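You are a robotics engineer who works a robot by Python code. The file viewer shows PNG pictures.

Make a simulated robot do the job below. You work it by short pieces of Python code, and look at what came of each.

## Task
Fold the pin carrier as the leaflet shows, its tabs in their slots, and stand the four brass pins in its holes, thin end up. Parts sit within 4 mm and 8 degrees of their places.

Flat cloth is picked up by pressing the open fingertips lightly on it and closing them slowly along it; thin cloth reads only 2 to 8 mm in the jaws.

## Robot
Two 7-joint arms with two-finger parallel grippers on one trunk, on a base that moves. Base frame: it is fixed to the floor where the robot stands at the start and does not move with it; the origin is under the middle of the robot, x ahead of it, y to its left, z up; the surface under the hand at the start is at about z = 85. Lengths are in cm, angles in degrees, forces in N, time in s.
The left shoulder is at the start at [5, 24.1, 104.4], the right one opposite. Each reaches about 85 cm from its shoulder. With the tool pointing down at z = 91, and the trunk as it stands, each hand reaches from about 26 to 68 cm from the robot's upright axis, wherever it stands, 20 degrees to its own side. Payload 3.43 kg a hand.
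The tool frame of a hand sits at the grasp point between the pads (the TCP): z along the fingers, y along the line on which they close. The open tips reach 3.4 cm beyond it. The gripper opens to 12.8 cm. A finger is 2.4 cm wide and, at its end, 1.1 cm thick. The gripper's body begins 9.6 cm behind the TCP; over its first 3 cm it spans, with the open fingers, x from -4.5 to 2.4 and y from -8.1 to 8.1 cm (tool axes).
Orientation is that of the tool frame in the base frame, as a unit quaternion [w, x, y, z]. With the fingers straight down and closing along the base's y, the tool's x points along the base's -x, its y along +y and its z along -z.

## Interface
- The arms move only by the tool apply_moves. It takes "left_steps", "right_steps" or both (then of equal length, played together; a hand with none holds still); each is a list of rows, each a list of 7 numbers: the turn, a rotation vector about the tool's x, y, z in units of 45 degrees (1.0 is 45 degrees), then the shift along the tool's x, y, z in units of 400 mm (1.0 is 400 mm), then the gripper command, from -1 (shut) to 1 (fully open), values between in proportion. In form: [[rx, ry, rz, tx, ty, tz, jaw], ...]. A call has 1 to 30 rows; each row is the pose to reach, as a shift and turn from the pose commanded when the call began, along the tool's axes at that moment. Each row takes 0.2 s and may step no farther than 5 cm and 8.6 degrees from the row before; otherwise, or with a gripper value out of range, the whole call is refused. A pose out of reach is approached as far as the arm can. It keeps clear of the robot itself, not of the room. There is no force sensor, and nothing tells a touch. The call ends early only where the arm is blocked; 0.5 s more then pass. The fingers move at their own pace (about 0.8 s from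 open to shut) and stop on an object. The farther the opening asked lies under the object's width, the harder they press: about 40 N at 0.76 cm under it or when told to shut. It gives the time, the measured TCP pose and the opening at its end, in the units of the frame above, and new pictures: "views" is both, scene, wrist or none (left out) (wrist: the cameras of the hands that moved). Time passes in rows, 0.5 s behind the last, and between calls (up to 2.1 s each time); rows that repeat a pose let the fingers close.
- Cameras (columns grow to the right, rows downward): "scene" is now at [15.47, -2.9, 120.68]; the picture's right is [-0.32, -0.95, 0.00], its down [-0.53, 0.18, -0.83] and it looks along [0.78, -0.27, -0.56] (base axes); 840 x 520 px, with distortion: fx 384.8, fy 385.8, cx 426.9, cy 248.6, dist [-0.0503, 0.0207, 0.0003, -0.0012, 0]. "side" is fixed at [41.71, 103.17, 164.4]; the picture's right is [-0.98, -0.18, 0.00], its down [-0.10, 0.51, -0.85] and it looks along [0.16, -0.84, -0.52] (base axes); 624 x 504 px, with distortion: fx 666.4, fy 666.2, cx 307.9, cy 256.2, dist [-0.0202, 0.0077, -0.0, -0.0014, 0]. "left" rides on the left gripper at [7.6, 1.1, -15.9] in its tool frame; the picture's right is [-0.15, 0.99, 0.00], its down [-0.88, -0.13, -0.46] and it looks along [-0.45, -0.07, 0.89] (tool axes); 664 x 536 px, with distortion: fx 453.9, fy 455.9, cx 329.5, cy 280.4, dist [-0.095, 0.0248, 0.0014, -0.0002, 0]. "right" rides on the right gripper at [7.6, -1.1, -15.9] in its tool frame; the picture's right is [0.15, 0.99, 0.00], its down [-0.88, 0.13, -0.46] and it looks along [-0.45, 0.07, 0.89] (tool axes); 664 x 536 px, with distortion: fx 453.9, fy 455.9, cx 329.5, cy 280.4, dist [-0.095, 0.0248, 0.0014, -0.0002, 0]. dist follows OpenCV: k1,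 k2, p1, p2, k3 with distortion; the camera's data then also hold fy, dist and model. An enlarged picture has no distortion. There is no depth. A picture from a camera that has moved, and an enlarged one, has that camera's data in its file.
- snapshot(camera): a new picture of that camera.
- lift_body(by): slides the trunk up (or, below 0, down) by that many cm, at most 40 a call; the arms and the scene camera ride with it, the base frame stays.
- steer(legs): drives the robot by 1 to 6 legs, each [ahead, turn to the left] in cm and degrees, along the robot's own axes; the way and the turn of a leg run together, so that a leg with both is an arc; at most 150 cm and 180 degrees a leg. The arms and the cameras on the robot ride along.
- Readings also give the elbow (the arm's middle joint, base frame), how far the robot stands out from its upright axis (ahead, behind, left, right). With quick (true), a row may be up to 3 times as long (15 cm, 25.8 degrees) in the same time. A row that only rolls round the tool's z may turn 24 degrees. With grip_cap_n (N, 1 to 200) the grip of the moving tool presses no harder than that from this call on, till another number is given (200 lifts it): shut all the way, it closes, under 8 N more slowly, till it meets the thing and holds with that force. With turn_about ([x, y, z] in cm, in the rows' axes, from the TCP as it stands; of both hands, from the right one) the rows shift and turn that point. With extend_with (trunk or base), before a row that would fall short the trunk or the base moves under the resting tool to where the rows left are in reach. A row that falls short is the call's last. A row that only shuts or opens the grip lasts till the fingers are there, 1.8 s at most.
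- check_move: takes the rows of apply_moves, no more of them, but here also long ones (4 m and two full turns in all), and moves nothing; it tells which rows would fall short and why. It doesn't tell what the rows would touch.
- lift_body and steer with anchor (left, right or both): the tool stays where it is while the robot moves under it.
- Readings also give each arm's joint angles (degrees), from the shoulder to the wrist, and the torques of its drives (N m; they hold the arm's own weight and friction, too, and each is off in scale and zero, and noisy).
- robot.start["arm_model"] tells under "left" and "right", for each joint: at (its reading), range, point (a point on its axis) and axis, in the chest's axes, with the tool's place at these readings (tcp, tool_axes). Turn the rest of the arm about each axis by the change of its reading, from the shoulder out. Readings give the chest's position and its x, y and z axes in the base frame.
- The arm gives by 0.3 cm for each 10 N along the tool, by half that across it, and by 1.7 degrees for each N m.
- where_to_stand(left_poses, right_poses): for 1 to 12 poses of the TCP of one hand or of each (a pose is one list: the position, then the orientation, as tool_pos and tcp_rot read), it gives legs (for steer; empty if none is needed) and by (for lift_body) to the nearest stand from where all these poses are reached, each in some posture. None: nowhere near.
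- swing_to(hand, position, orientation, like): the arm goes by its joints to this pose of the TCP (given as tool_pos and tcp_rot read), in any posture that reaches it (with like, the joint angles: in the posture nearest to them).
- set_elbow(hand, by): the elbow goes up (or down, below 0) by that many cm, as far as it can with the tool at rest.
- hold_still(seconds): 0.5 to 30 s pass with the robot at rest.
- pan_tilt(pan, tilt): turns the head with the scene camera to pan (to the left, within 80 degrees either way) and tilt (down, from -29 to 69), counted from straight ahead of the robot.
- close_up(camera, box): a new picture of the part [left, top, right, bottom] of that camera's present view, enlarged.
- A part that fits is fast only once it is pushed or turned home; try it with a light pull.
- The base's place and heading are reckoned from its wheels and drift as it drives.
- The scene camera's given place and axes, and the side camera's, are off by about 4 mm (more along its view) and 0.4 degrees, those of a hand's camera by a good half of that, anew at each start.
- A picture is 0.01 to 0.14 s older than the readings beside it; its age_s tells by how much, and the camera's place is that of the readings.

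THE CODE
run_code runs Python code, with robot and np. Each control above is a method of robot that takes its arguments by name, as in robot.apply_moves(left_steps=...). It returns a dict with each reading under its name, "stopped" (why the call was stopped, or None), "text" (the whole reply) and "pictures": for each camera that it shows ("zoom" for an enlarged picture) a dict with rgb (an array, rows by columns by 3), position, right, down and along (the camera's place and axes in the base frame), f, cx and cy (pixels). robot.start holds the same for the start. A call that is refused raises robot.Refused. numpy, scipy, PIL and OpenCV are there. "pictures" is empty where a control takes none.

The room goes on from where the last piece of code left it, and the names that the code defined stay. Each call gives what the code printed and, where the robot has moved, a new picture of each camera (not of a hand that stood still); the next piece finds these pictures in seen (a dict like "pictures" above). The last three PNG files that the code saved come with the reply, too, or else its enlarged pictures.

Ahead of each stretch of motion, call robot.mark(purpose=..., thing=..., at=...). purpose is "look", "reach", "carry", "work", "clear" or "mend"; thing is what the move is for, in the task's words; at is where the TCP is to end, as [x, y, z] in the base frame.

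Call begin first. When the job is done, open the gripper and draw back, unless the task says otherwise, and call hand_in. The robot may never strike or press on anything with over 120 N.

Request:
begin()

```text
The code runs in /workdir/runs/start0.
clock: 0.0
left_tool_pos: [40.79, 37.33, 106.19]
left_tcp_rot: [0.0, -0.001, 1.0, 0.0]
left_opening: 12.8
left_joint angles: [-16.1, 131.9, 31.4, 90.5, 130.5, -97.5, 21.0]
left_joint torques: [6.87, 7.1, 5.63, -3.19, -0.02, -0.01, 0.07]
left_elbow: [12.73, 46.44, 124.55]
right_tool_pos: [34.86, -42.7, 117.18]
right_tcp_rot: [0.0, 0.0, 1.0, 0.001]
right_opening: 12.78
right_joint angles: [-4.2, 135.3, 27.1, 75.3, -46.5, 115.2, -171.4]
right_joint torques: [6.17, 7.82, 4.45, -3.56, -0.1, 0.01, 0.0]
right_elbow: [8.61, -45.39, 126.69]
trunk travel left (down, up): [-21.5, 18.6]
robot x, y, heading: [-0.1, 0.07, 0.2]
stands out: [45.3, 28.0, 53.7, 52.3]
chest position: [-0.02, -0.03, 104.33]
chest axes: [[1.0, 0.0, 0.0], [0.0, 1.0, 0.0], [0.0, 0.0, 1.0]]
head pan, tilt: [-18.9, 34.0]
at 0 s; pictures: scene, right, left, side
```

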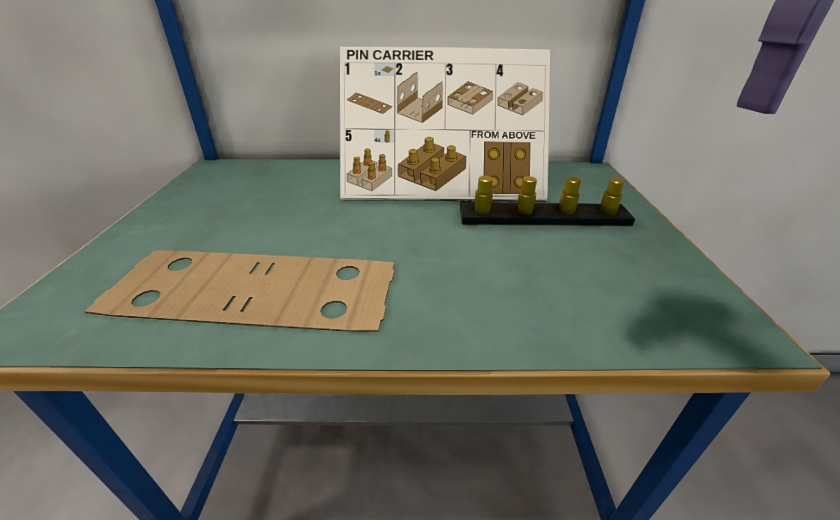

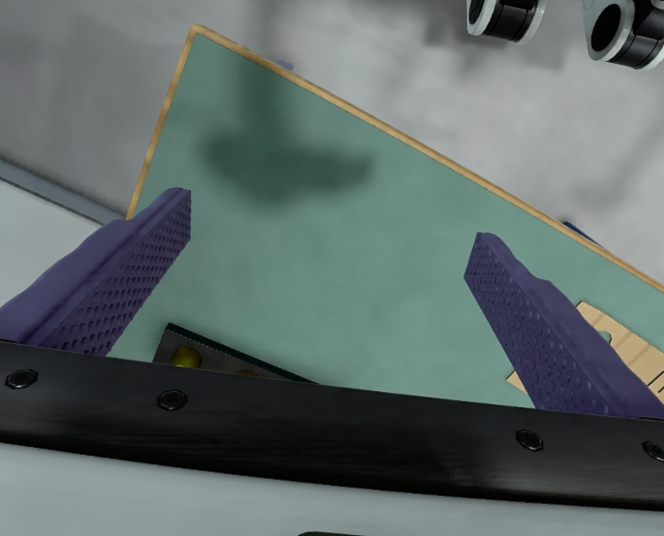

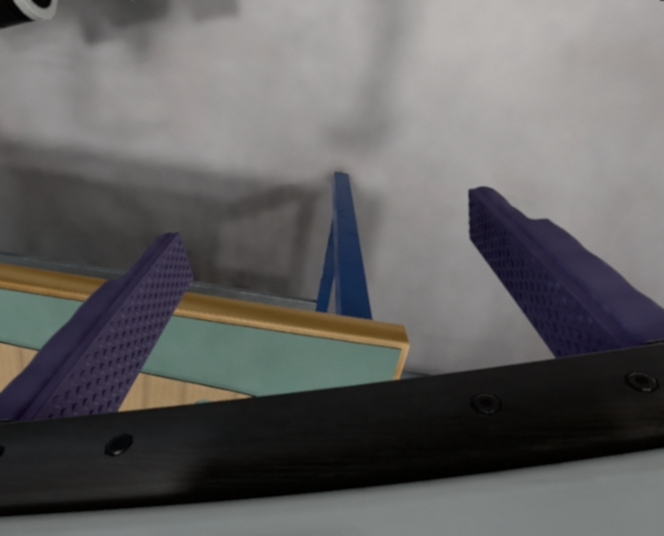

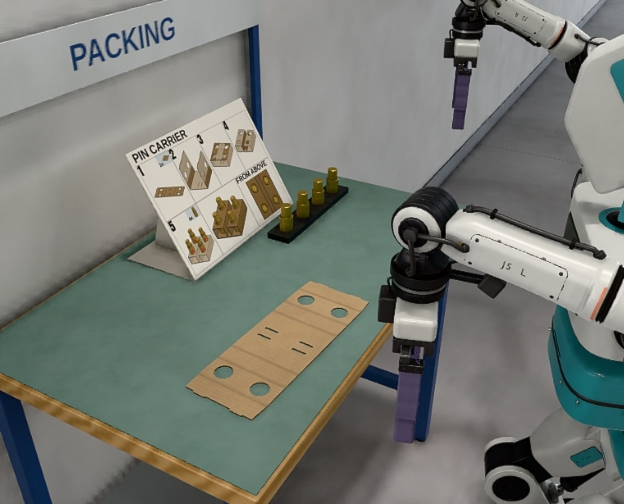

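```python
from PIL import Image
def sv(p,name): Image.fromarray(p['rgb']).save(name)
print(robot.start.keys())
print(robot.start['arm_model'])
for i,b in enumerate([[335,40,555,205],[340,60,450,130],[440,60,550,130]]):
    r=robot.close_up(camera='scene',box=b)
    p=r['pictures']['zoom']; print(p['rgb'].shape, {k:v for k,v in p.items() if k!='rgb'})
    sv(p,f'z{i}.png')
```

```text
dict_keys(['stopped', 'text', 'clock', 'left_tool_pos', 'left_tcp_rot', 'left_opening', 'left_joint angles', 'left_joint torques', 'left_elbow', 'right_tool_pos', 'right_tcp_rot', 'right_opening', 'right_joint angles', 'right_joint torques', 'right_elbow', 'trunk travel left (down, up)', 'robot x, y, heading', 'stands out', 'chest position', 'chest axes', 'head pan, tilt', 'pictures', 'arm_model'])
{'left': {'at': [-16.08, 131.91, 31.44, 90.48, 130.46, -97.53, 21.01], 'range': [[-66.0, 170.0], [-23.0, 147.0], [-147.0, 147.0], [2.0, 144.0], [-164.0, 164.0], [-115.0, 115.0], [-172.0, 172.0]], 'point': [[5.0, 17.67, 0.0], [5.0, 24.11, 0.0], [6.72, 31.04, 5.97], [12.59, 46.49, 20.17], [21.86, 44.57, 22.72], [40.75, 37.33, 25.39], [40.75, 37.33, 19.89]], 'axis': [[0.0, -1.0, 0.0], [0.9609, 0.0, -0.277], [-0.185, -0.7442, -0.6418], [0.3253, 0.5699, -0.7546], [-0.9258, 0.3546, -0.1313], [-0.3578, -0.9338, 0.0004], [-0.0001, 0.0005, 1.0]], 'slides': [False, False, False, False, False, False, False], 'tcp': [40.75, 37.32, 1.79], 'tool_axes': [[-1.0, -0.0009, -0.0001], [-0.0009, 1.0, -0.0005], [0.0001, -0.0005, -1.0]]}, 'right': {'at': [-4.19, 135.33, 27.07, 75.35, -46.53, 115.16, -171.41], 'range': [[-66.0, 170.0], [-23.0, 147.0], [-147.0, 147.0], [2.0, 144.0], [-164.0, 164.0], [-115.0, 115.0], [-172.0, 172.0]], 'point': [[5.0, -17.68, 0.0], [5.0, -24.12, 0.0], [5.48, -30.65, 6.6], [8.43, -45.26, 22.5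], [16.67, -45.49, 27.82], [34.92, -42.73, 36.49], [34.92, -42.72, 30.99]], 'axis': [[0.0, -1.0, 0.0], [-0.9973, 0.0, 0.0731], [0.052, -0.703, 0.7093], [-0.4081, 0.6333, 0.6576], [0.895, 0.1353, 0.4251], [-0.15, 0.9887, 0.001], [-0.0002, 0.001, -1.0]], 'slides': [False, False, False, False, False, False, False], 'tcp': [34.92, -42.7, 12.89], 'tool_axes': [[-1.0, -0.0006, 0.0002], [-0.0006, 1.0, 0.001], [-0.0002, 0.001, -1.0]]}}
(519, 840, 3) {'position': array([ 15.47,  -2.9 , 120.68]), 'right': array([-0.324, -0.946,  0.   ]), 'down': array([-0.5297,  0.1814, -0.8286]), 'along': array([ 0.7838, -0.2685, -0.5599]), 'f': 1185.9, 'cx': 362.0, 'cy': 653.5, 'age_s': 0.032}
(519, 840, 3) {'position': array([ 15.47,  -2.9 , 120.68]), 'right': array([-0.324, -0.946,  0.   ]), 'down': array([-0.5297,  0.1814, -0.8286]), 'along': array([ 0.7838, -0.2685, -0.5599]), 'f': 2787.1, 'cx': 653.1, 'cy': 1380.5, 'age_s': 0.032}
(519, 840, 3) {'position': array([ 15.47,  -2.9 , 120.68]), 'right': array([-0.324, -0.946,  0.   ]), 'down': array([-0.5297,  0.1814, -0.8286]), 'along': array([ 0.7838, -0.2685, -0.5599]), 'f': 2763.6, 'cx': -77.6, 'cy': 1373.3, 'age_s': 0.032}
at 0 s; pictures: z0.png, z1.png, z2.png
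```

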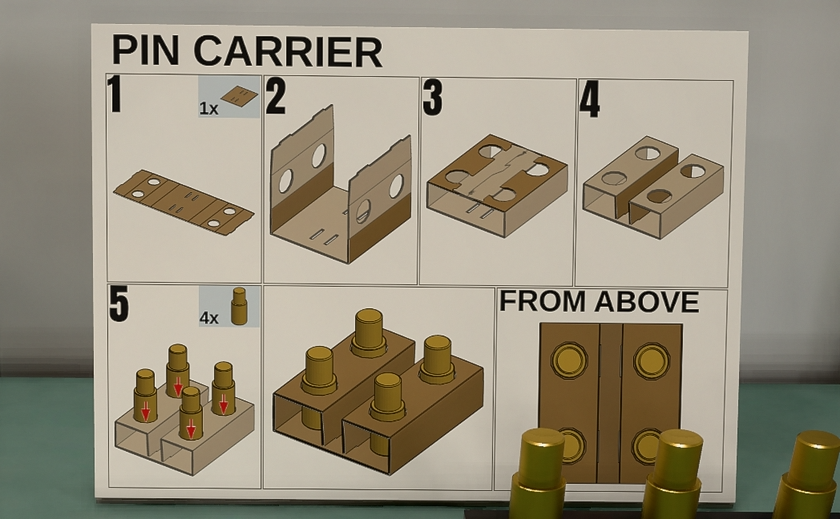

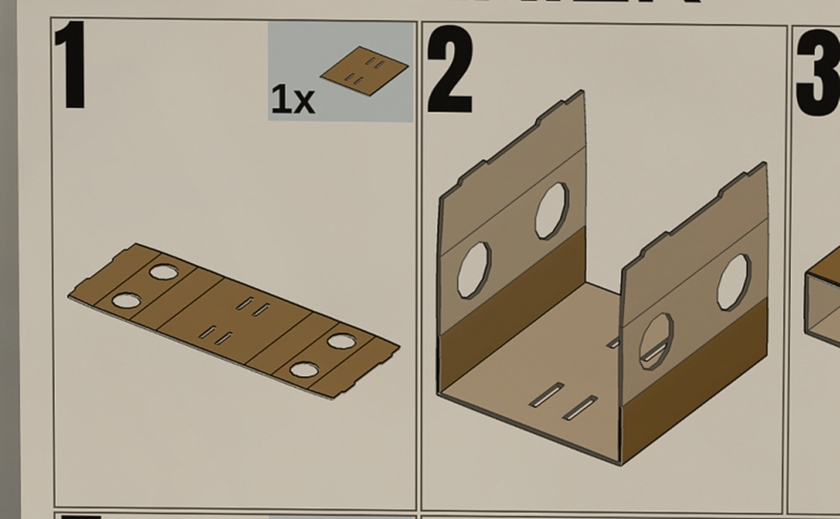

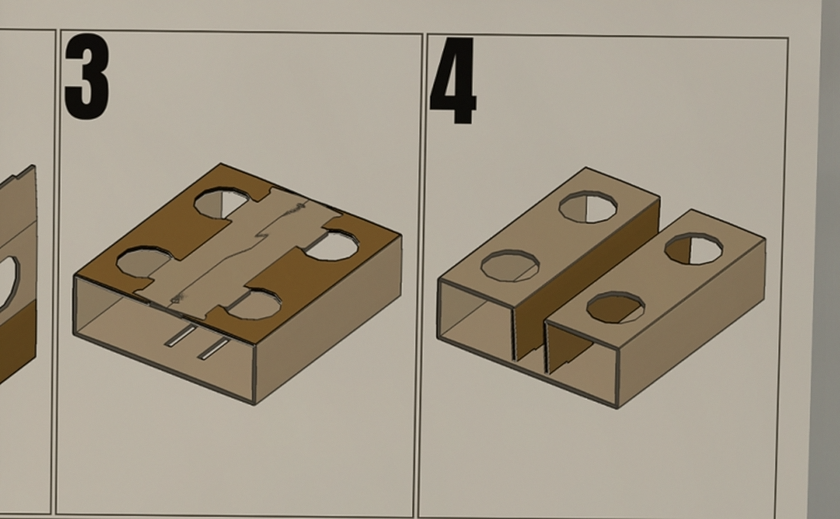

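```python
for i,b in enumerate([[338,126,470,200],[80,235,400,345],[455,165,640,235]]):
    r=robot.close_up(camera='scene',box=b)
    p=r['pictures']['zoom']; print(p['rgb'].shape, {k:v for k,v in p.items() if k!='rgb'})
    sv(p,f'z{i}.png')
print(robot.start['pictures']['scene'].keys(), {k:v for k,v in robot.start['pictures']['side'].items() if k!='rgb'})
```

```text
(519, 840, 3) {'position': array([ 15.47,  -2.9 , 120.68]), 'right': array([-0.324, -0.946,  0.   ]), 'down': array([-0.5297,  0.1814, -0.8286]), 'along': array([ 0.7838, -0.2685, -0.5599]), 'f': 2433.7, 'cx': 565.6, 'cy': 802.5, 'age_s': 0.032}
(519, 840, 3) {'position': array([ 15.47,  -2.9 , 120.68]), 'right': array([-0.324, -0.946,  0.   ]), 'down': array([-0.5297,  0.1814, -0.8286]), 'along': array([ 0.7838, -0.2685, -0.5599]), 'f': 982.4, 'cx': 908.5, 'cy': 151.5, 'age_s': 0.032}
(519, 840, 3) {'position': array([ 15.47,  -2.9 , 120.68]), 'right': array([-0.324, -0.946,  0.   ]), 'down': array([-0.5297,  0.1814, -0.8286]), 'along': array([ 0.7838, -0.2685, -0.5599]), 'f': 1711.3, 'cx': -125.0, 'cy': 478.6, 'age_s': 0.032}
dict_keys(['position', 'right', 'down', 'along', 'f', 'cx', 'cy', 'fy', 'dist', 'model', 'age_s', 'rgb']) {'position': array([ 41.71, 103.17, 164.4 ]), 'right': array([-0.9829, -0.1843,  0.    ]), 'down': array([-0.0956,  0.5101, -0.8548]), 'along': array([ 0.1575, -0.8401, -0.519 ]), 'f': 666.4, 'cx': 307.9, 'cy': 256.2, 'fy': 666.2, 'dist': array([-0.0202,  0.0077, -0.    , -0.0014,  0.    ]), 'model': 'radial', 'age_s': 0.113}
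at 0 s; pictures: z0.png, z1.png, z2.png
```

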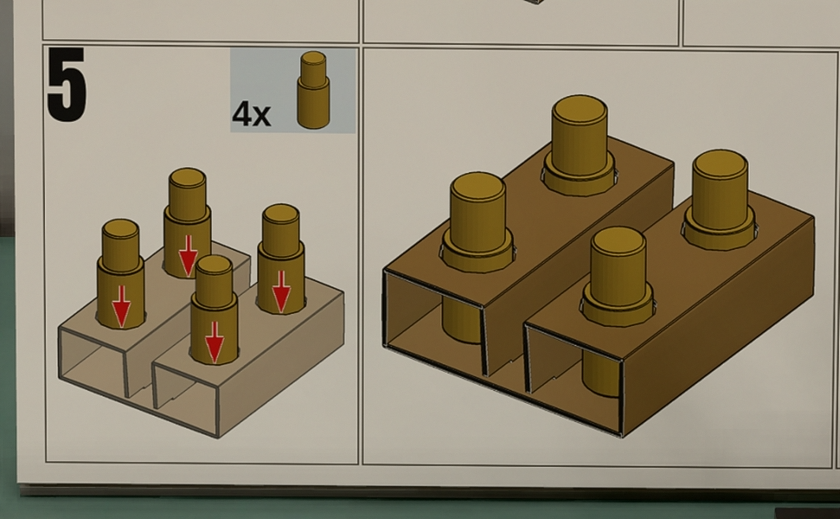

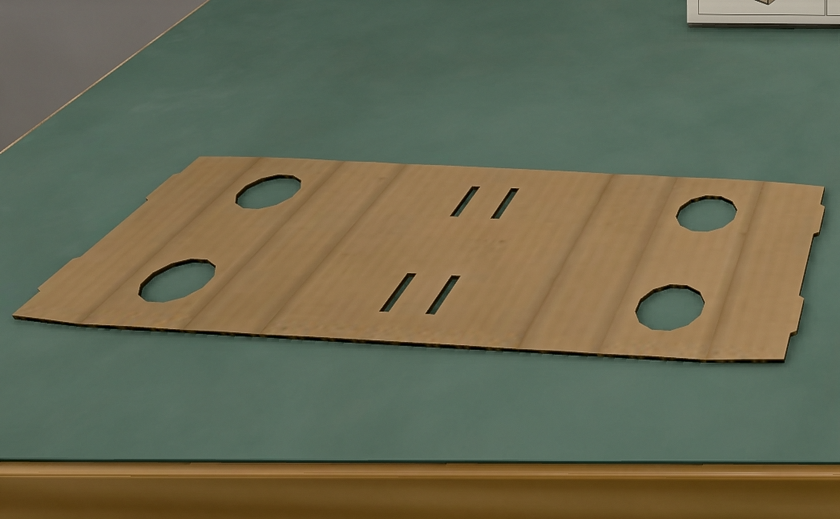

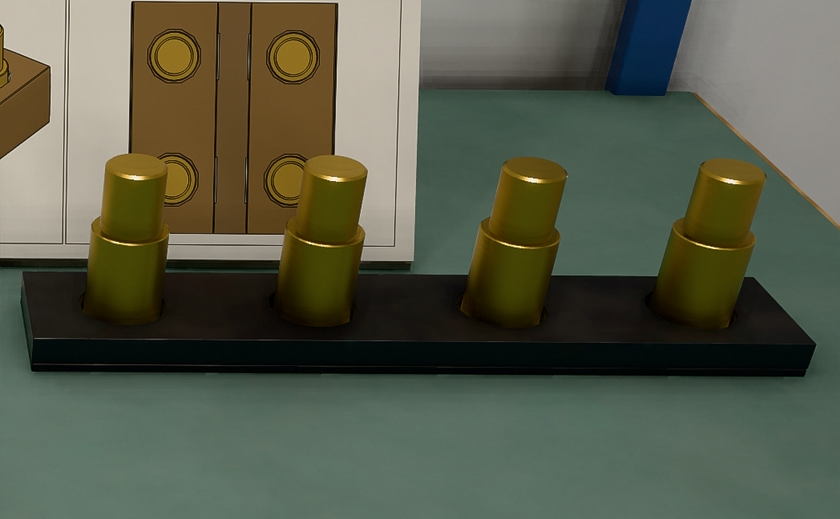

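```python
import cv2
from scipy.spatial.transform import Rotation as Rot
def ray(p,u,v):
    if 'dist' in p and p.get('dist') is not None:
        K=np.array([[p['f'],0,p['cx']],[0,p.get('fy',p['f']),p['cy']],[0,0,1]])
        x,y=cv2.undistortPointsIter(np.array([[[u,v]]],float),K,np.array(p['dist']),None,None,(3,100,1e-9))[0,0]
    else:
        x=(u-p['cx'])/p['f']; y=(v-p['cy'])/p['f']
    d=np.array(p['along'])+x*np.array(p['right'])+y*np.array(p['down'])
    return np.array(p['position'],float), d/np.linalg.norm(d)
def onz(p,u,v,z):
    o,d=ray(p,u,v); return o+d*(z-o[2])/d[2]
def proj(p,P):
    P=np.atleast_2d(np.array(P,float))-np.array(p['position'])
    c=np.stack([P@p['right'],P@p['down'],P@p['along']],1)
    x=c[:,0]/c[:,2]; y=c[:,1]/c[:,2]
    if p.get('dist') is not None:
        k1,k2,p1,p2,k3=p['dist']; r2=x*x+y*y; k=1+k1*r2+k2*r2*r2+k3*r2**3
        x,y=x*k+2*p1*x*y+p2*(r2+2*x*x), y*k+p1*(r2+2*y*y)+2*p2*x*y
    return np.stack([x*p['f']+p['cx'], y*p.get('fy',p['f'])+p['cy']],1)
def tri(rays):
    A=np.zeros((3,3));b=np.zeros(3)
    for o,d in rays:
        M=np.eye(3)-np.outer(d,d);A+=M;b+=M@o
    P=np.linalg.solve(A,b)
    return P,[np.linalg.norm(np.cross(P-o,d)) for o,d in rays]
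def zoom(cam,box,name=None):
    p=robot.close_up(camera=cam,box=box)['pictures']['zoom']
    if name: sv(p,name)
    return p
sL=zoom('scene',[80,240,245,335],'z0.png')
sR=zoom('scene',[235,245,400,340],'z1.png')
dS=zoom('side',[180,272,375,428],'z2.png')
```

```text
at 0 s; pictures: z0.png, z1.png, z2.png
```

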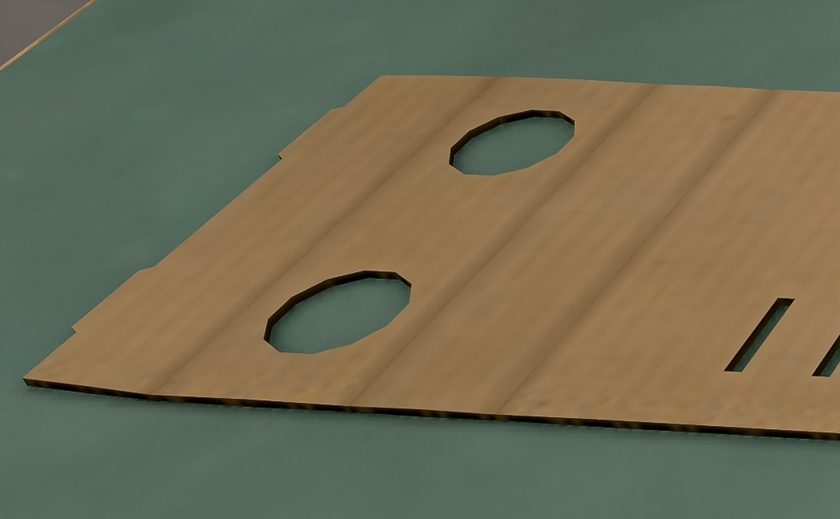

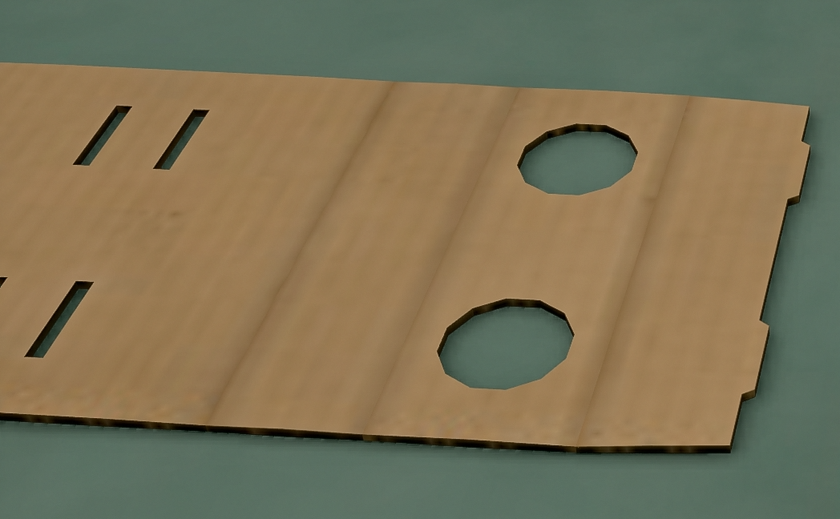

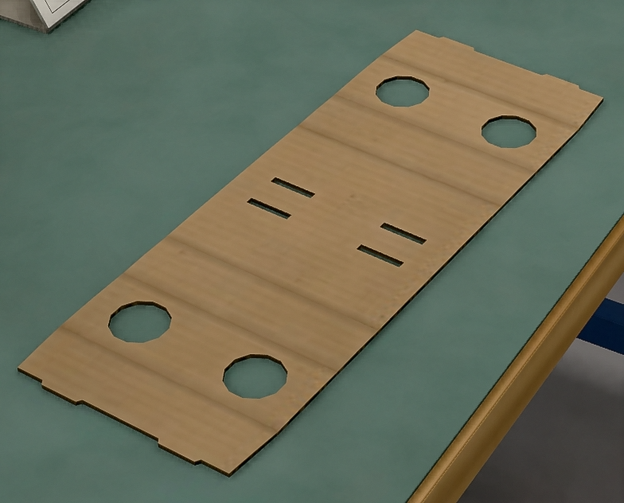

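```python
pts={'Lnear':((sL,24,379),(dS,231,472)),
'Lfar':((sL,381,75),(dS,18,369)),
'Rfar':((sR,809,106),(dS,416,30)),
'Rnear':((sR,730,446),(dS,603,97)),
'holeLfar':((sL,512,143),(dS,139.5,321.5)),
'holeLnear':((sL,337.5,312),(dS,254.5,376)),
'holeRfar':((sR,577.5,159.5),(dS,402.5,91)),
'holeRnear':((sR,505.5,344),(dS,509,131.5)),
'slotLfar':((sR,102,135.5),(dS,269,208.5)),
'slotRfar':((sR,181,139.5),(dS,293,187.5)),
'slotLnear':((sL,759.5,335),(dS,380.5,255.5)),
'slotRnear':((sR,59,319),(dS,403,233.5)),
}
for k,(a,b) in pts.items():
    P,e=tri([ray(*a),ray(*b)]); print(k,P.round(2),np.round(e,2), onz(*a,85.3).round(2), onz(*b,85.3).round(2))
```

```text
Lnear [64.82 28.05 86.09] [0.17 0.17] [65.67 28.74 85.3 ] [65.2  27.12 85.3 ]
Lfar [78.07 22.63 85.99] [0.09 0.09] [79.14 23.13 85.3 ] [78.47 21.83 85.3 ]
Rfar [ 63.04 -13.86  85.66] [0.31 0.31] [ 63.06 -13.76  85.3 ] [ 63.35 -14.88  85.3 ]
Rnear [49.83 -8.33 85.71] [0.36 0.36] [49.77 -8.21 85.3 ] [50.12 -9.4  85.3 ]
holeLfar [72.69 17.87 85.96] [0.2 0.2] [73.43 18.27 85.3 ] [73.13 16.91 85.3 ]
holeLnear [65.37 20.96 85.99] [0.21 0.21] [66.03 21.43 85.3 ] [65.76 20.   85.3 ]
holeRfar [62.57 -6.63 85.73] [0.31 0.31] [62.67 -6.51 85.3 ] [62.91 -7.69 85.3 ]
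holeRnear [55.21 -3.54 85.75] [0.31 0.31] [55.3  -3.41 85.3 ] [55.51 -4.57 85.3 ]
slotLfar [68.09  6.77 85.87] [0.24 0.24] [68.55  6.98 85.3 ] [68.47  5.76 85.3 ]
slotRfar [67.16  4.52 85.84] [0.25 0.25] [67.56  4.7  85.3 ] [67.53  3.51 85.3 ]
slotLnear [60.73  9.83 85.89] [0.25 0.25] [61.13 10.09 85.3 ] [61.07  8.82 85.3 ]
slotRnear [59.84  7.6  85.86] [0.25 0.25] [60.17  7.83 85.3 ] [60.17  6.6  85.3 ]
at 0 s; pictures: none, as the robot has not moved
```

```python
S0=robot.start['pictures']['scene']; D0=robot.start['pictures']['side']
a=zoom('side',[370,330,470,450],'z0.png')
b=zoom('side',[260,160,360,250],'z1.png')
c=zoom('scene',[720,0,840,120],'z2.png')
dP=b
sP=zoom('scene',[455,165,640,235])
for z in (85.0,85.5):
  print(z,[onz(S0,u,v,z).round(1) for u,v in [(5,367),(200,369),(420,370),(600,371),(820,370),(828,374)]])
  print([onz(D0,u,v,z).round(1) for u,v in [(255,495),(320,408),(375,337),(0,372)]])
```

```text
85.0 [array([58.1, 34.2, 85. ]), array([50.6, 12.5, 85. ]), array([ 42.5, -11.3,  85. ]), array([ 35.6, -30.6,  85. ]), array([ 27., -55.,  85.]), array([ 26.4, -55.2,  85. ])]
[array([61. , 41.4, 85. ]), array([54.8, 22.3, 85. ]), array([47.7,  1.6, 85. ]), array([112.6,  24. ,  85. ])]
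85.5 [array([57.5, 33.7, 85.5]), array([50.1, 12.3, 85.5]), array([ 42.1, -11.2,  85.5]), array([ 35.3, -30.2,  85.5]), array([ 26.9, -54.2,  85.5]), array([ 26.2, -54.5,  85.5])]
[array([60.9, 41.8, 85.5]), array([54.7, 22.8, 85.5]), array([47.6,  2.2, 85.5]), array([112.1,  24.5,  85.5])]
at 0 s; pictures: z0.png, z1.png, z2.png
```

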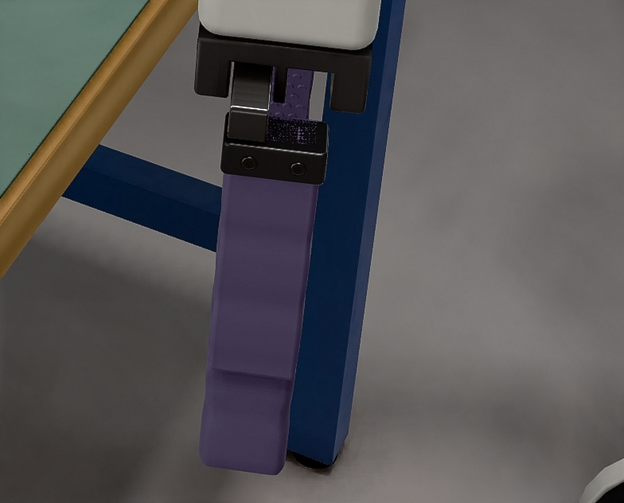

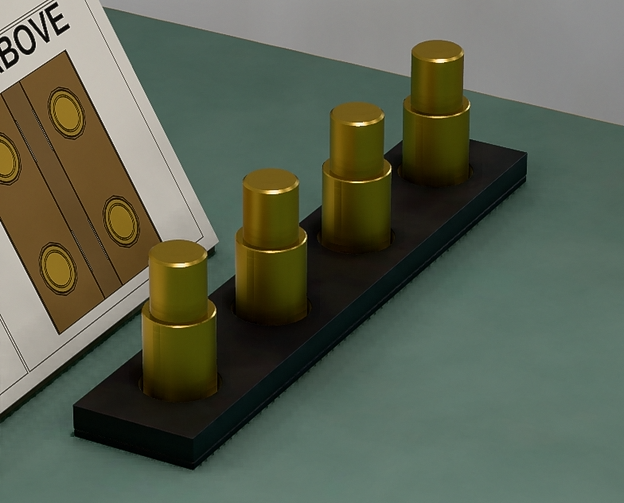

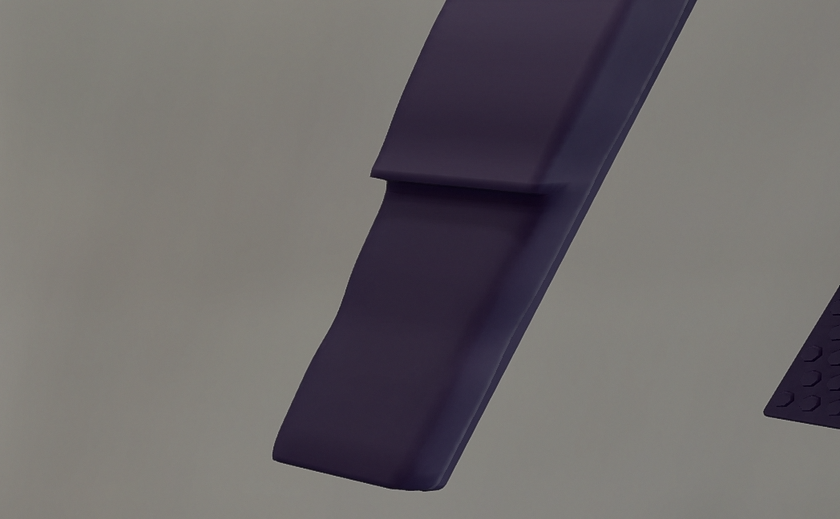

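```python
tops=[((sP,136,165),(dP,178,250)),((sP,335,165),(dP,271,179)),((sP,535,168),(dP,357,113)),((sP,734,170),(dP,437,50))]
for a,b in tops:
    P,e=tri([ray(*a),ray(*b)]); print(P.round(2),np.round(e,2))
# pin diameters from side view
for P,w in [((69,-21,89),75),((69,-21,92),58)]:
    print(w/dP['f']*((np.array(P)-dP['position'])@dP['along']))
# blank panel sizes in its own frame
z=85.5
ul=np.array([np.sin(np.radians(22.4)),np.cos(np.radians(22.4)),0]); uf=np.array([ul[1],-ul[0],0])
c0=(onz(dS,269,208.5,z)+onz(dS,403,233.5,z))/2
for n,uv in dict(Ln=(231,472),Lf=(18,369),c3Ln=(277,433),c3Lf=(59,328),c2Ln=(335,372),c2Lf=(124,273),c1Ln=(376,331),c1Lf=(168,236),c1Rn=(502,206),c1Rf=(297,126),c2Rn=(536,172),c2Rf=(334,95),c3Rn=(578,130),c3Rf=(381,56),Rn=(603,97),Rf=(416,30),
   s1=(247,202),s2=(252,198),s3=(292,215),s4=(287,219),t1=(42,379),t2=(42,382),t3=(76,401),t4=(82,400)).items():
    d=onz(dS,*uv,z)-c0; print(n,round(d@ul,2),round(d@uf,2))
zoom('right',[440,210,664,420],'z0.png');zoom('right',[0,170,220,370],'z1.png');zoom('scene',[215,255,285,315],'z2.png');
```

```text
[ 72.53 -33.62  93.06] [0.38 0.38]
[ 70.03 -41.23  92.99] [0.37 0.37]
[ 67.58 -49.    92.81] [0.4 0.4]
[ 65.12 -56.79  92.68] [0.45 0.45]
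2.978269472665699
2.2789231672310915
Ln 19.65 -7.14
Lf 19.81 7.1
c3Ln 16.12 -7.47
c3Lf 16.09 7.44
c2Ln 10.68 -7.37
c2Lf 10.49 7.43
c1Ln 6.74 -7.39
c1Lf 6.5 7.41
c1Rn -6.58 -7.52
c1Rf -6.5 7.45
c2Rn -10.57 -7.54
c2Rf -10.55 7.42
c3Rn -15.76 -7.58
c3Rf -15.91 7.36
Rn -19.77 -7.17
Rf -19.79 7.12
s1 1.4 5.46
s2 0.93 5.44
s3 0.95 2.48
s4 1.41 2.5
t1 19.69 5.5
t2 19.87 5.34
t3 19.99 2.86
t4 19.76 2.64
at 0 s; pictures: z0.png, z1.png, z2.png
```

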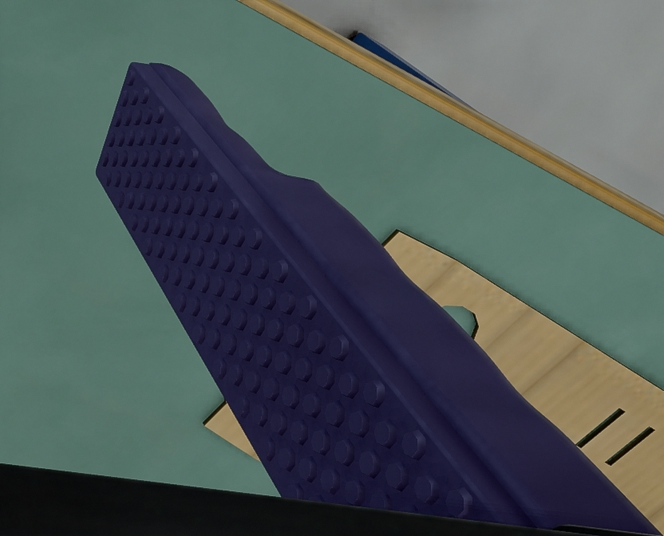

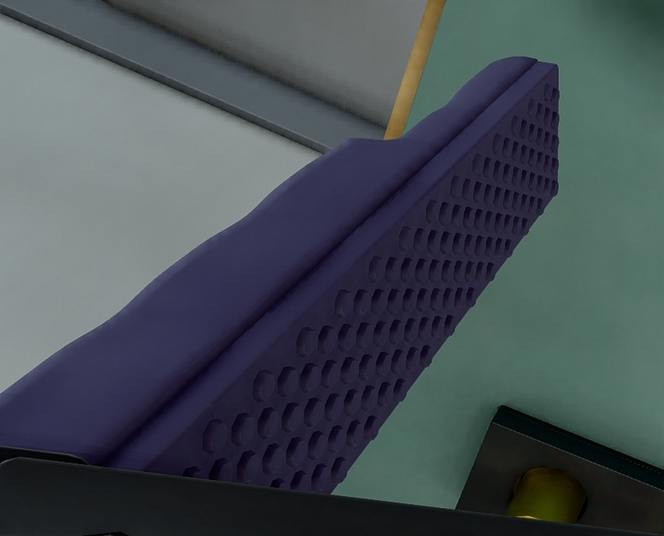

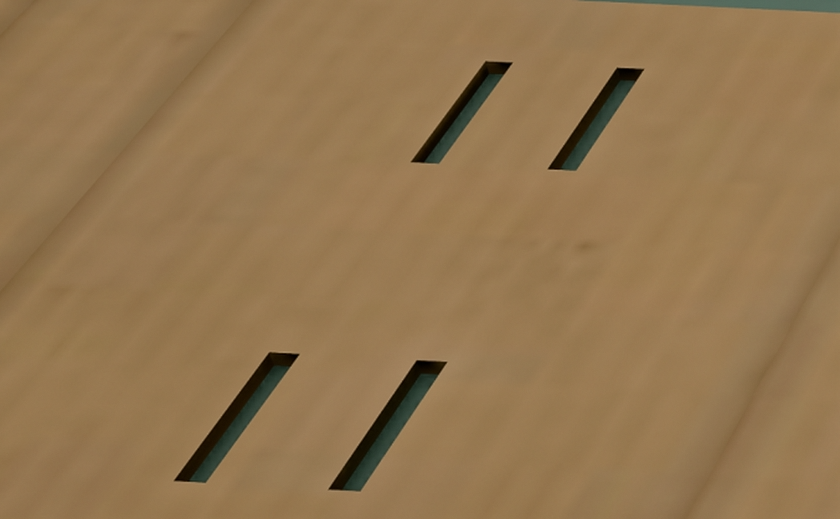

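```python
from scipy.optimize import least_squares
AM=robot.start['arm_model']
def fk(h,q,full=False):
    m=AM[h]; R=np.eye(3); t=np.zeros(3); pts=[];axs=[]
    for i in range(7):
        a=np.array(m['axis'][i]); a=a/np.linalg.norm(a); p=np.array(m['point'][i])
        pts.append(R@p+t); axs.append(R@a)
        Ri=Rot.from_rotvec(a*np.radians(q[i]-m['at'][i])).as_matrix()
        t=R@(p-Ri@p)+t; R=R@Ri
    P=R@np.array(m['tcp'])+t; Rt=R@np.array(m['tool_axes']).T
    return (P,Rt,np.array(pts),np.array(axs)) if full else (P,Rt)
def ik(h,P,R,q0,it=60):
    lo,hi=np.array(AM[h]['range']).T; q=np.clip(np.array(q0,float),lo+1,hi-1)
    for _ in range(it):
        p,r,pts,axs=fk(h,q,True)
        e=np.r_[(P-p)/30,Rot.from_matrix(R@r.T).as_rotvec()]
        if np.linalg.norm(e)<1e-4: break
        J=np.vstack([np.cross(axs,p-pts).T/30,axs.T])
        w=np.ones(7)
        for k in range(3):
            Jw=J*w; dq=w*(Jw.T@np.linalg.solve(Jw@Jw.T+1e-3*np.eye(6),e))
            dq=np.degrees(dq); dq*=min(1,15/max(1e-9,abs(dq).max()))
            bad=((q+dq<lo+1)|(q+dq>hi-1))&(w>0)
            if not bad.any(): break
            w[bad]=0
        q=np.clip(q+dq,lo+1,hi-1)
    return q,np.linalg.norm(e)
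rng=np.random.default_rng(0)
def sols(h,P,R,n=30):
    lo,hi=np.array(AM[h]['range']).T; out=[]
    for _ in range(n):
        q,e=ik(h,P,R,rng.uniform(lo,hi))
        if e<1e-3: out.append(q)
    return out
# horizontal hand pointing ahead, camera up, chest frame
Rup=np.array([[0,0,1],[0,-1,0],[1,0,0]],float).T
print(np.linalg.det(Rup))
for d in (48,54):
  for dz in (-17,-27):
    print(d,dz)
    for q in sorted(sols('left',np.array([d,1.2,dz]),Rup,30),key=lambda q:q[1])[::2]:
        print('  ',q.round(0),fk('left',q,True)[2][3].round(0))
```

```text
1.0
48 -17
   [ -17.  -22.  -36.  119.  -71.  -30. -143.] [ -2.  11. -28.]
   [-17. -22. -36. 119. 109.  30.  37.] [ -2.  12. -28.]
   [ -15.  -19.  -38.  119.  -71.  -33. -141.] [ -1.  13. -28.]
   [ 110.  -16. -140.  119. -154.  111.  154.] [33. 15.  8.]
   [  9.   4. -56. 119. 117.  66.  56.] [ 11.  25. -30.]
48 -27
   [-21. -21. -28. 105.  74.  20.  78.] [ -4.  12. -27.]
   [ -21.  -21.  -28.  105. -106.  -20. -102.] [ -4.  12. -27.]
   [-21. -21. -28. 105.  74.  20.  78.] [ -4.  12. -27.]
   [-19. -17. -31. 105.  79.  24.  75.] [ -3.  14. -28.]
   [ -19.  -17.  -31.  105. -100.  -25. -105.] [ -3.  14. -28.]
   [  63.   10. -119.  105.  151.  108.  113.] [ 32.  28. -15.]
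   [  60.   11. -116.  105.  147.  106.  109.] [ 31.  28. -16.]
   [ 24.  16. -78. 105. 118.  79.  85.] [ 18.  31. -28.]
   [ 36.  17. -90. 105. 126.  89.  91.] [ 23.  31. -25.]
54 -17
   [  -4.  -22.  -30.  110.  -64.  -32. -144.] [  5.  12. -28.]
   [  -4.  -21.  -31.  110.  -64.  -33. -144.] [  5.  12. -29.]
   [ 108.  -10. -142.  110. -160.  101.  148.] [34. 17.  8.]
   [ 107.   -8. -140.  110. -163.  102.  146.] [35. 18.  7.]
   [  9.  -5. -43. 110. 120.  52.  51.] [ 11.  20. -30.]
   [  99.   -1. -133.  110.    8. -104.  -45.] [36. 22.  4.]
   [  18.    4.  -52.  110.  -56.  -63. -121.] [ 16.  24. -29.]
   [  22.    6.  -56.  110.  -54.  -67. -118.] [ 18.  26. -28.]
   [  81.   12. -114.  110.  -14. -103.  -69.] [35. 29. -6.]
   [  39.   14.  -73.  110.  -45.  -81. -105.] [ 24.  30. -23.]
   [  44.   16.  -78.  110.  -42.  -85. -101.] [ 26.  31. -21.]
54 -27
   [  -9.  -22.  -24.   97.  -97.  -20. -108.] [  2.  12. -28.]
   [ -9. -21. -24.  97.  85.  21.  71.] [  2.  12. -29.]
   [  86.   -6. -142.   97.    3. -104.  -38.] [36. 19. -4.]
   [  78.    2. -131.   97.  -11. -103.  -50.] [35. 24. -8.]
   [ 46.  16. -93.  97. -45. -86. -82.] [ 27.  30. -21.]
at 0 s; pictures: none, as the robot has not moved
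```

```python
def q2R(q): return Rot.from_quat([q[1],q[2],q[3],q[0]]).as_matrix()
def R2q(R):
    x,y,z,w=Rot.from_matrix(R).as_quat(); return [w,x,y,z]
G=dict(b=6.57,l1=4.0,l2=5.37,l3=3.8,tab=0.3,g=1.8,t=0.28)
def chain(th):
    a=np.radians(np.cumsum(th)); e=np.stack([np.cos(a),np.sin(a)],1)
    h1=np.array([G['b'],0.]); h2=h1+G['l1']*e[0]; h3=h2+G['l2']*e[1]
    return h1,h2,h3,h3+G['l3']*e[2],h3+G['g']*e[2],e[2]
def foldpose(s,th,C,F,dep=8.35):
    # s=+1 left wing; C centre of base (mid thickness); F unit vector along the creases, away from the robot
    L=np.cross([0,0,1.],F); U=np.array([0,0,1.])
    *_,g,e=chain(th)
    P=C+s*g[0]*L+g[1]*U-dep*F
    x=-(s*e[0]*L+e[1]*U)
    return P,np.stack([x,np.cross(F,x),F],1)
def rows_from(P0,R0,poses,jaw):
    out=[]
    for i,(P,R) in enumerate(poses):
        j=jaw[i] if np.ndim(jaw) else jaw
        out.append([*(np.degrees(Rot.from_matrix(R0.T@R).as_rotvec())/45),*(R0.T@(P-P0)/40),j])
    return [[float(v) for v in r] for r in out]
keys=[(0,0,0),(15,20,8),(60,25,10),(108,30,15),(90,70,50),(72,100,100),(90,90,90)]
st=robot.start
for E in (50,54):
  for h,s in (('left',1),('right',-1)):
    C=np.array([E+4.45,0,85.4]); F=np.array([1.,0,0])
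    poses=[foldpose(s,k,C,F) for k in keys]
    r=robot.check_move(**{h+'_steps':rows_from(np.array(st[h+'_tool_pos']),q2R(st[h+'_tcp_rot']),poses,-1)})
    print(E,h,r['text'])
    print(robot.where_to_stand(**{h+'_poses':[[*map(float,P),*map(float,R2q(R))] for P,R in poses]})['text'])
```

```text
50 left left hand would fall short: row 1, 2, 3, 4, 5, 6 (row 1: joint 4 at its end (1 is at the shoulder); short by 11.7 cm and 48.0 degrees; another posture of the arm reaches the last pose; with extend_with the robot looks for a place from which the rows are in reach)
legs: []
by: 0.0
50 right right hand would fall short: row 1, 2, 3, 4, 5, 6, 7 (row 1: joint 4 at its end (1 is at the shoulder); short by 17.1 cm and 49.0 degrees; another posture of the arm reaches the last pose; with extend_with the robot looks for a place from which the rows are in reach)
legs: []
by: 0.0
54 left left hand would fall short: row 1, 2, 3, 4, 5, 6, 7 (row 1: joint 4 at its end (1 is at the shoulder); short by 8.6 cm and 35.0 degrees; another posture of the arm reaches the last pose; with extend_with the robot looks for a place from which the rows are in reach)
legs: []
by: -10.0
54 right right hand would fall short: row 1, 2, 3, 4, 6, 7 (row 1: joint 4 at its end (1 is at the shoulder); short by 15.0 cm and 42.0 degrees; another posture of the arm reaches the last pose; with extend_with the robot looks for a place from which the rows are in reach)
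legs: []
by: 0.0
at 0 s; pictures: scene, side
```

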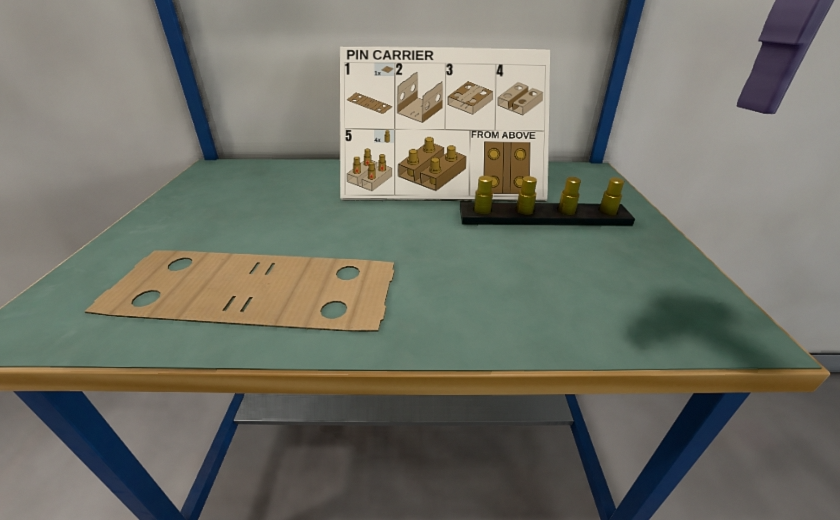

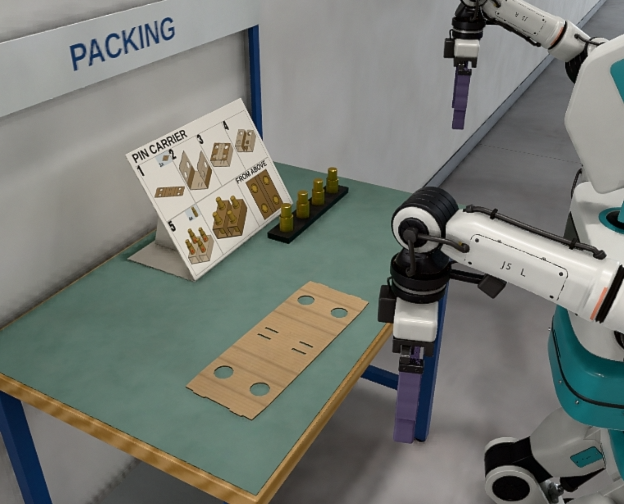

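```python
from scipy.interpolate import PchipInterpolator
def densify(keys,step=6):
    K=np.array(keys,float); d=np.r_[0,np.cumsum(np.abs(np.diff(K,axis=0)).sum(1))]
    f=PchipInterpolator(d,K); return f(np.linspace(0,d[-1],int(d[-1]/step)+1))
def margin(h,q):
    lo,hi=np.array(AM[h]['range']).T; return np.minimum(q-lo,hi-q).min()
ths=densify(keys,12)
for h,s in (('left',1),('right',-1)):
  for E,cz in ((50,104.3),(56,104.3),(56,112),(62,104.3),(62,112)):
    C=np.array([E+4.45,0,85.4-cz]); F=np.array([1.,0,0])
    for flip in (0,1):
        poses=[foldpose(s,k,C,F) for k in ths]
        if flip: poses=[(P,R@np.diag([-1,-1,1.])) for P,R in poses]
        res=[]
        for q in sols(h,*poses[0],16):
            qs=[q];ok=True
            for P,R in poses[1:]:
                q2,e=ik(h,P,R,qs[-1],15)
                if e>2e-3 or abs(q2-qs[-1]).max()>35: ok=False;break
                qs.append(q2)
            if ok: res.append((min(margin(h,x) for x in qs),qs))
        res.sort(key=lambda x:-x[0])
        for m,qs in res[:2]:
            print(h,E,cz,flip,round(m),qs[0].round(0),qs[-1].round(0),fk(h,qs[0],True)[2][3].round(0),fk(h,qs[-1],True)[2][3].round(0))
```

```text
left 56 104.3 0 9 [ -3.  20. -26. 127. -43. -43. 143.] [  79.   12. -113.  113.  -15. -106.  -71.] [  5.  34. -29.] [35. 29. -7.]
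left 56 104.3 0 2 [ 20.  43. -55. 127. -45. -64. 170.] [  96.    2. -129.  113.    3. -108.  -50.] [ 14.  44. -22.] [36. 24.  2.]
left 56 104.3 1 1 [ 17.  41. -51. 127. 135.  62. 168.] [  77.   13. -111.  113.  162.  105.  -74.] [ 13.  43. -23.] [35. 29. -8.]
left 56 104.3 1 1 [ -4.  16. -24. 127. 139.  40. 138.] [  77.   13. -111.  113.  162.  105.  -73.] [  4.  32. -30.] [35. 29. -8.]
left 56 112 0 18 [-12.   7. -18. 115. -57. -22. 149.] [ 51.  16. -98. 104. -41. -93. -82.] [  0.  27. -31.] [ 29.  31. -19.]
left 56 112 0 11 [ -8.  17. -26. 115. -62. -32. 161.] [  56.   15. -103.  104.  -37.  -96.  -79.] [  3.  33. -30.] [ 30.  30. -17.]
left 62 104.3 0 19 [ 11.  24. -32. 116. -40. -45. 150.] [  89.    9. -121.  104.   -5.  -96.  -60.] [ 12.  36. -28.] [36. 27. -2.]
left 62 104.3 0 2 [ -1. -21.   1. 116.   4. -26.  65.] [  47.   15.  -76.  104.  -38.  -80. -100.] [  7.  13. -29.] [ 28.  30. -20.]
left 62 112 0 10 [  3.  17. -28. 105. -57. -32. 162.] [  68.   12. -111.   94.  -25.  -91.  -68.] [  8.  33. -30.] [ 33.  29. -12.]
left 62 112 0 9 [  4.  18. -28. 105. -57. -33. 163.] [  68.   12. -112.   94.  -24.  -91.  -67.] [  9.  33. -30.] [ 33.  29. -12.]
left 62 112 1 2 [  8.  25. -36. 105. 123.  39. 170.] [  72.   10. -116.   94.  160.   93.  -63.] [ 11.  36. -28.] [ 34.  28. -10.]
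right 56 104.3 0 2 [ 19.  43. -54. 127. -45. -64. 170.] [  96.    2. -129.  113.    3. -108.  -50.] [ 14. -44. -22.] [ 36. -24.   2.]
right 56 104.3 0 1 [ 21.  43. -56. 127. -45. -65. 171.] [  97.    1. -129.  113.    5. -108.  -49.] [ 15. -44. -22.] [ 36. -23.   2.]
right 56 104.3 1 10 [-10.  -1. -13. 127. 154.  29. 110.] [ 64.  16. -98. 113. 151. 100. -86.] [  1. -23. -31.] [ 32. -31. -14.]
right 56 104.3 1 1 [  5.  31. -36. 127. 135.  52. 156.] [  77.   13. -111.  113.  162.  105.  -73.] [  9. -39. -27.] [ 35. -29.  -8.]
right 56 112 0 16 [-15.  -7.  -8. 115. -31. -11. 112.] [ 38.  16. -83. 103. -50. -83. -92.] [ -1. -20. -30.] [ 24. -31. -24.]
right 56 112 0 5 [ -5.  23. -31. 115. -62. -38. 167.] [  59.   14. -106.  104.  -34.  -98.  -76.] [  4. -35. -29.] [ 31. -30. -16.]
right 56 112 1 7 [ -6.  21. -29. 115. 118.  36. 165.] [  58.   15. -105.  104.  145.   97.  -77.] [  4. -34. -29.] [ 31. -30. -16.]
right 62 104.3 0 1 [ 28.  39. -55. 116. -40. -59. 171.] [ 100.    0. -133.  103.    8.  -96.  -45.] [ 18. -43. -22.] [ 36. -23.   4.]
right 62 104.3 1 5 [  1.  -2. -11. 116. 157.  29. 108.] [  71.   16. -101.  103.  158.   92.  -79.] [  7. -22. -31.] [ 34. -31. -10.]
right 62 104.3 1 2 [  0.  -6.  -8. 116. 162.  27. 100.] [ 67.  16. -97. 103. 155.  90. -83.] [  7. -20. -31.] [ 33. -31. -12.]
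right 62 112 0 5 [ -4. -17.   2. 105.  17. -11.  56.] [  19.    4.  -52.   94.  -63.  -55. -105.] [  5. -15. -30.] [ 16. -25. -29.]
right 62 112 0 2 [  8.  25. -36. 105. -57. -40. 170.] [  72.   10. -117.   94.  -20.  -93.  -63.] [ 11. -36. -28.] [ 34. -28. -10.]
at 0 s; pictures: none, as the robot has not moved
```

```python
def holdpose(s,tip,F,tilt,camin=True):
    # s=+1: left hand (leans to the left); tip = point on the surface between the fingertips
    L=np.cross([0,0,1.],F); U=np.array([0,0,1.]); t=np.radians(tilt)
    z=-(np.cos(t)*U+s*np.sin(t)*L); x=(-s*np.cos(t)*L+np.sin(t)*U)*(1 if camin else -1)
    return tip+U*1.2*np.sin(t)-3.4*z, np.stack([x,np.cross(z,x),z],1)
F=np.array([1.,0,0])
for E,cz in ((48,116),(50,110),(50,116),(50,121),(53,112),(53,118),(56,116)):
    h,s='left',1
    C=np.array([E+4.45,0,85.4-cz])
    poses=[foldpose(s,k,C,F) for k in ths]; res=[]
    for q in sols(h,*poses[0],24):
        qs=[q];ok=True
        for P,R in poses[1:]:
            q2,e=ik(h,P,R,qs[-1],15)
            if e>2e-3 or abs(q2-qs[-1]).max()>35: ok=False;break
            qs.append(q2)
        if ok: res.append((min(margin(h,x) for x in qs),qs))
    res.sort(key=lambda x:-x[0])
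    for m,qs in res[:1]: print(E,cz,round(m),qs[0].round(0),qs[-1].round(0))
    for dx in (14.5,4.45):
        S=sols('right',*holdpose(-1,np.array([E+dx,-3.5,85.5-cz]),F,30),12)
        S.sort(key=lambda q:-margin('right',q)); print('    hold',dx,[q.round(0) for q in S[:2]])
```

```text
48 116 12 [-32. -11.  -5. 118. -21.   3.  98.] [ -15.   -2.  -44.  107.  -94.  -42. -101.]
    hold 14.5 [array([ 71.,  10., -54.,  42.,  80., -84., 114.]), array([  70.,    9.,  -50.,   42., -103.,   85.,  -66.])]
    hold 4.45 [array([ 102.,   27., -121.,   83.,  132.,  -46.,  124.]), array([ 113.,   18., -141.,   83.,  160.,  -38.,  107.])]
50 110 7 [-25.   2. -15. 127. -53. -18. 137.] [ 36.  17. -88. 114. -53. -93. -97.]
    hold 14.5 [array([  94.,    7., -106.,   30.,  134.,  -75.,  107.]), array([  97.,    6., -120.,   30.,  -31.,   73.,  -76.])]
    hold 4.45 [array([ 84.,  30., -81.,  78., -76.,  73., -45.]), array([ 77.,  28., -70.,  78., -84.,  79., -44.])]
50 116 1 [-28. -19.   0. 116.  97.  -9. -24.] [ -25.  -21.  -28.  105. -119.  -19.  -90.]
    hold 14.5 [array([ 81.,   6., -77.,  27., -76.,  78., -74.]), array([  72.,   -1.,  -27.,   27., -125.,   89.,  -76.])]
    hold 4.45 [array([  96.,   27., -113.,   76.,  126.,  -52.,  124.]), array([  49.,    8.,  -25.,   76., -125.,  103.,  -55.])]
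50 121 4 [-26. -19.   3. 105. -50.  15. 123.] [ -17.  -10.  -34.   95. -113.  -33.  -83.]
    hold 14.5 [array([  81.,    0., -105.,   14.,  133.,  -72.,   96.]), array([ 75.,  -1., -53.,  14.,  81., -78.,  98.])]
    hold 4.45 [array([ 81.,  28., -97.,  73., 110., -57., 127.]), array([  91.,   25., -115.,   73.,  126.,  -48.,  121.])]
53 112 10 [-22. -13.  -5. 120.   1.  -8.  76.] [   8.    8.  -57.  108.  -70.  -61. -108.]
    hold 14.5 []
    hold 4.45 [array([  56.,    3.,  -19.,   67.,   50., -107.,  121.])]
53 118 12 [-22. -11.  -4. 108. -12.   3.  91.] [ -7.  -4. -41.  98. -92. -40. -97.]
    hold 14.5 []
    hold 4.45 [array([ 72.,  23., -74.,  65.,  95., -73., 126.]), array([  97.,   20., -122.,   65.,  -40.,   51.,  -67.])]
56 116 15 [-16.  -8.  -6. 108. -59.  -4. 140.] [ 34.  15. -83.  97. -55. -80. -87.]
    hold 14.5 []
    hold 4.45 [array([  92.,   18., -110.,   53.,  -48.,   61.,  -67.]), array([  57.,   -9.,    2.,   53.,   24., -106.,  104.])]
at 0 s; pictures: none, as the robot has not moved
```

```python
ST=dict(robot.start)
def upd(r):
    global ST
    ST={**ST,**{k:v for k,v in r.items() if k not in('pictures','text')}}
    if r.get('stopped'): print('STOPPED',r['stopped'])
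    return r
robot.mark(purpose='reach',thing='pin carrier',at=[66,3,89])
r=upd(robot.steer(legs=[[0,80.8],[28.2,0],[0,-100.0]]))
r=upd(robot.lift_body(by=6))
r=upd(robot.pan_tilt(pan=0,tilt=38))
print(r['text'])
```

```text
clock: 12.2
left_tool_pos: [54.91, 49.92, 112.17]
left_tcp_rot: [-0.001, 0.165, 0.986, 0.0]
left_opening: 12.8
left_joint angles: [-16.0, 131.9, 31.3, 90.6, 130.5, -97.4, 21.0]
left_joint torques: [6.61, 7.12, 5.63, -3.18, -0.03, -0.02, 0.07]
left_elbow: [31.39, 67.99, 130.42]
right_tool_pos: [23.28, -23.74, 123.2]
right_tcp_rot: [0.0, 0.165, 0.986, 0.001]
right_opening: 12.78
right_joint angles: [-4.3, 135.2, 27.2, 75.4, -46.6, 115.2, -171.3]
right_joint torques: [6.15, 7.95, 4.49, -3.55, -0.09, 0.02, 0.01]
right_elbow: [-2.64, -17.46, 133.14]
trunk travel left (down, up): [-27.5, 12.6]
robot x, y, heading: [4.21, 28.12, -19.2]
stands out: [45.2, 28.0, 53.7, 52.3]
chest position: [4.18, 27.95, 110.33]
chest axes: [[0.9452, -0.3266, 0.0], [0.3266, 0.9452, 0.0], [0.0, 0.0, 1.0]]
head pan, tilt: [0.0, 38.0]
at 12 s; pictures: scene, right, left, side
```

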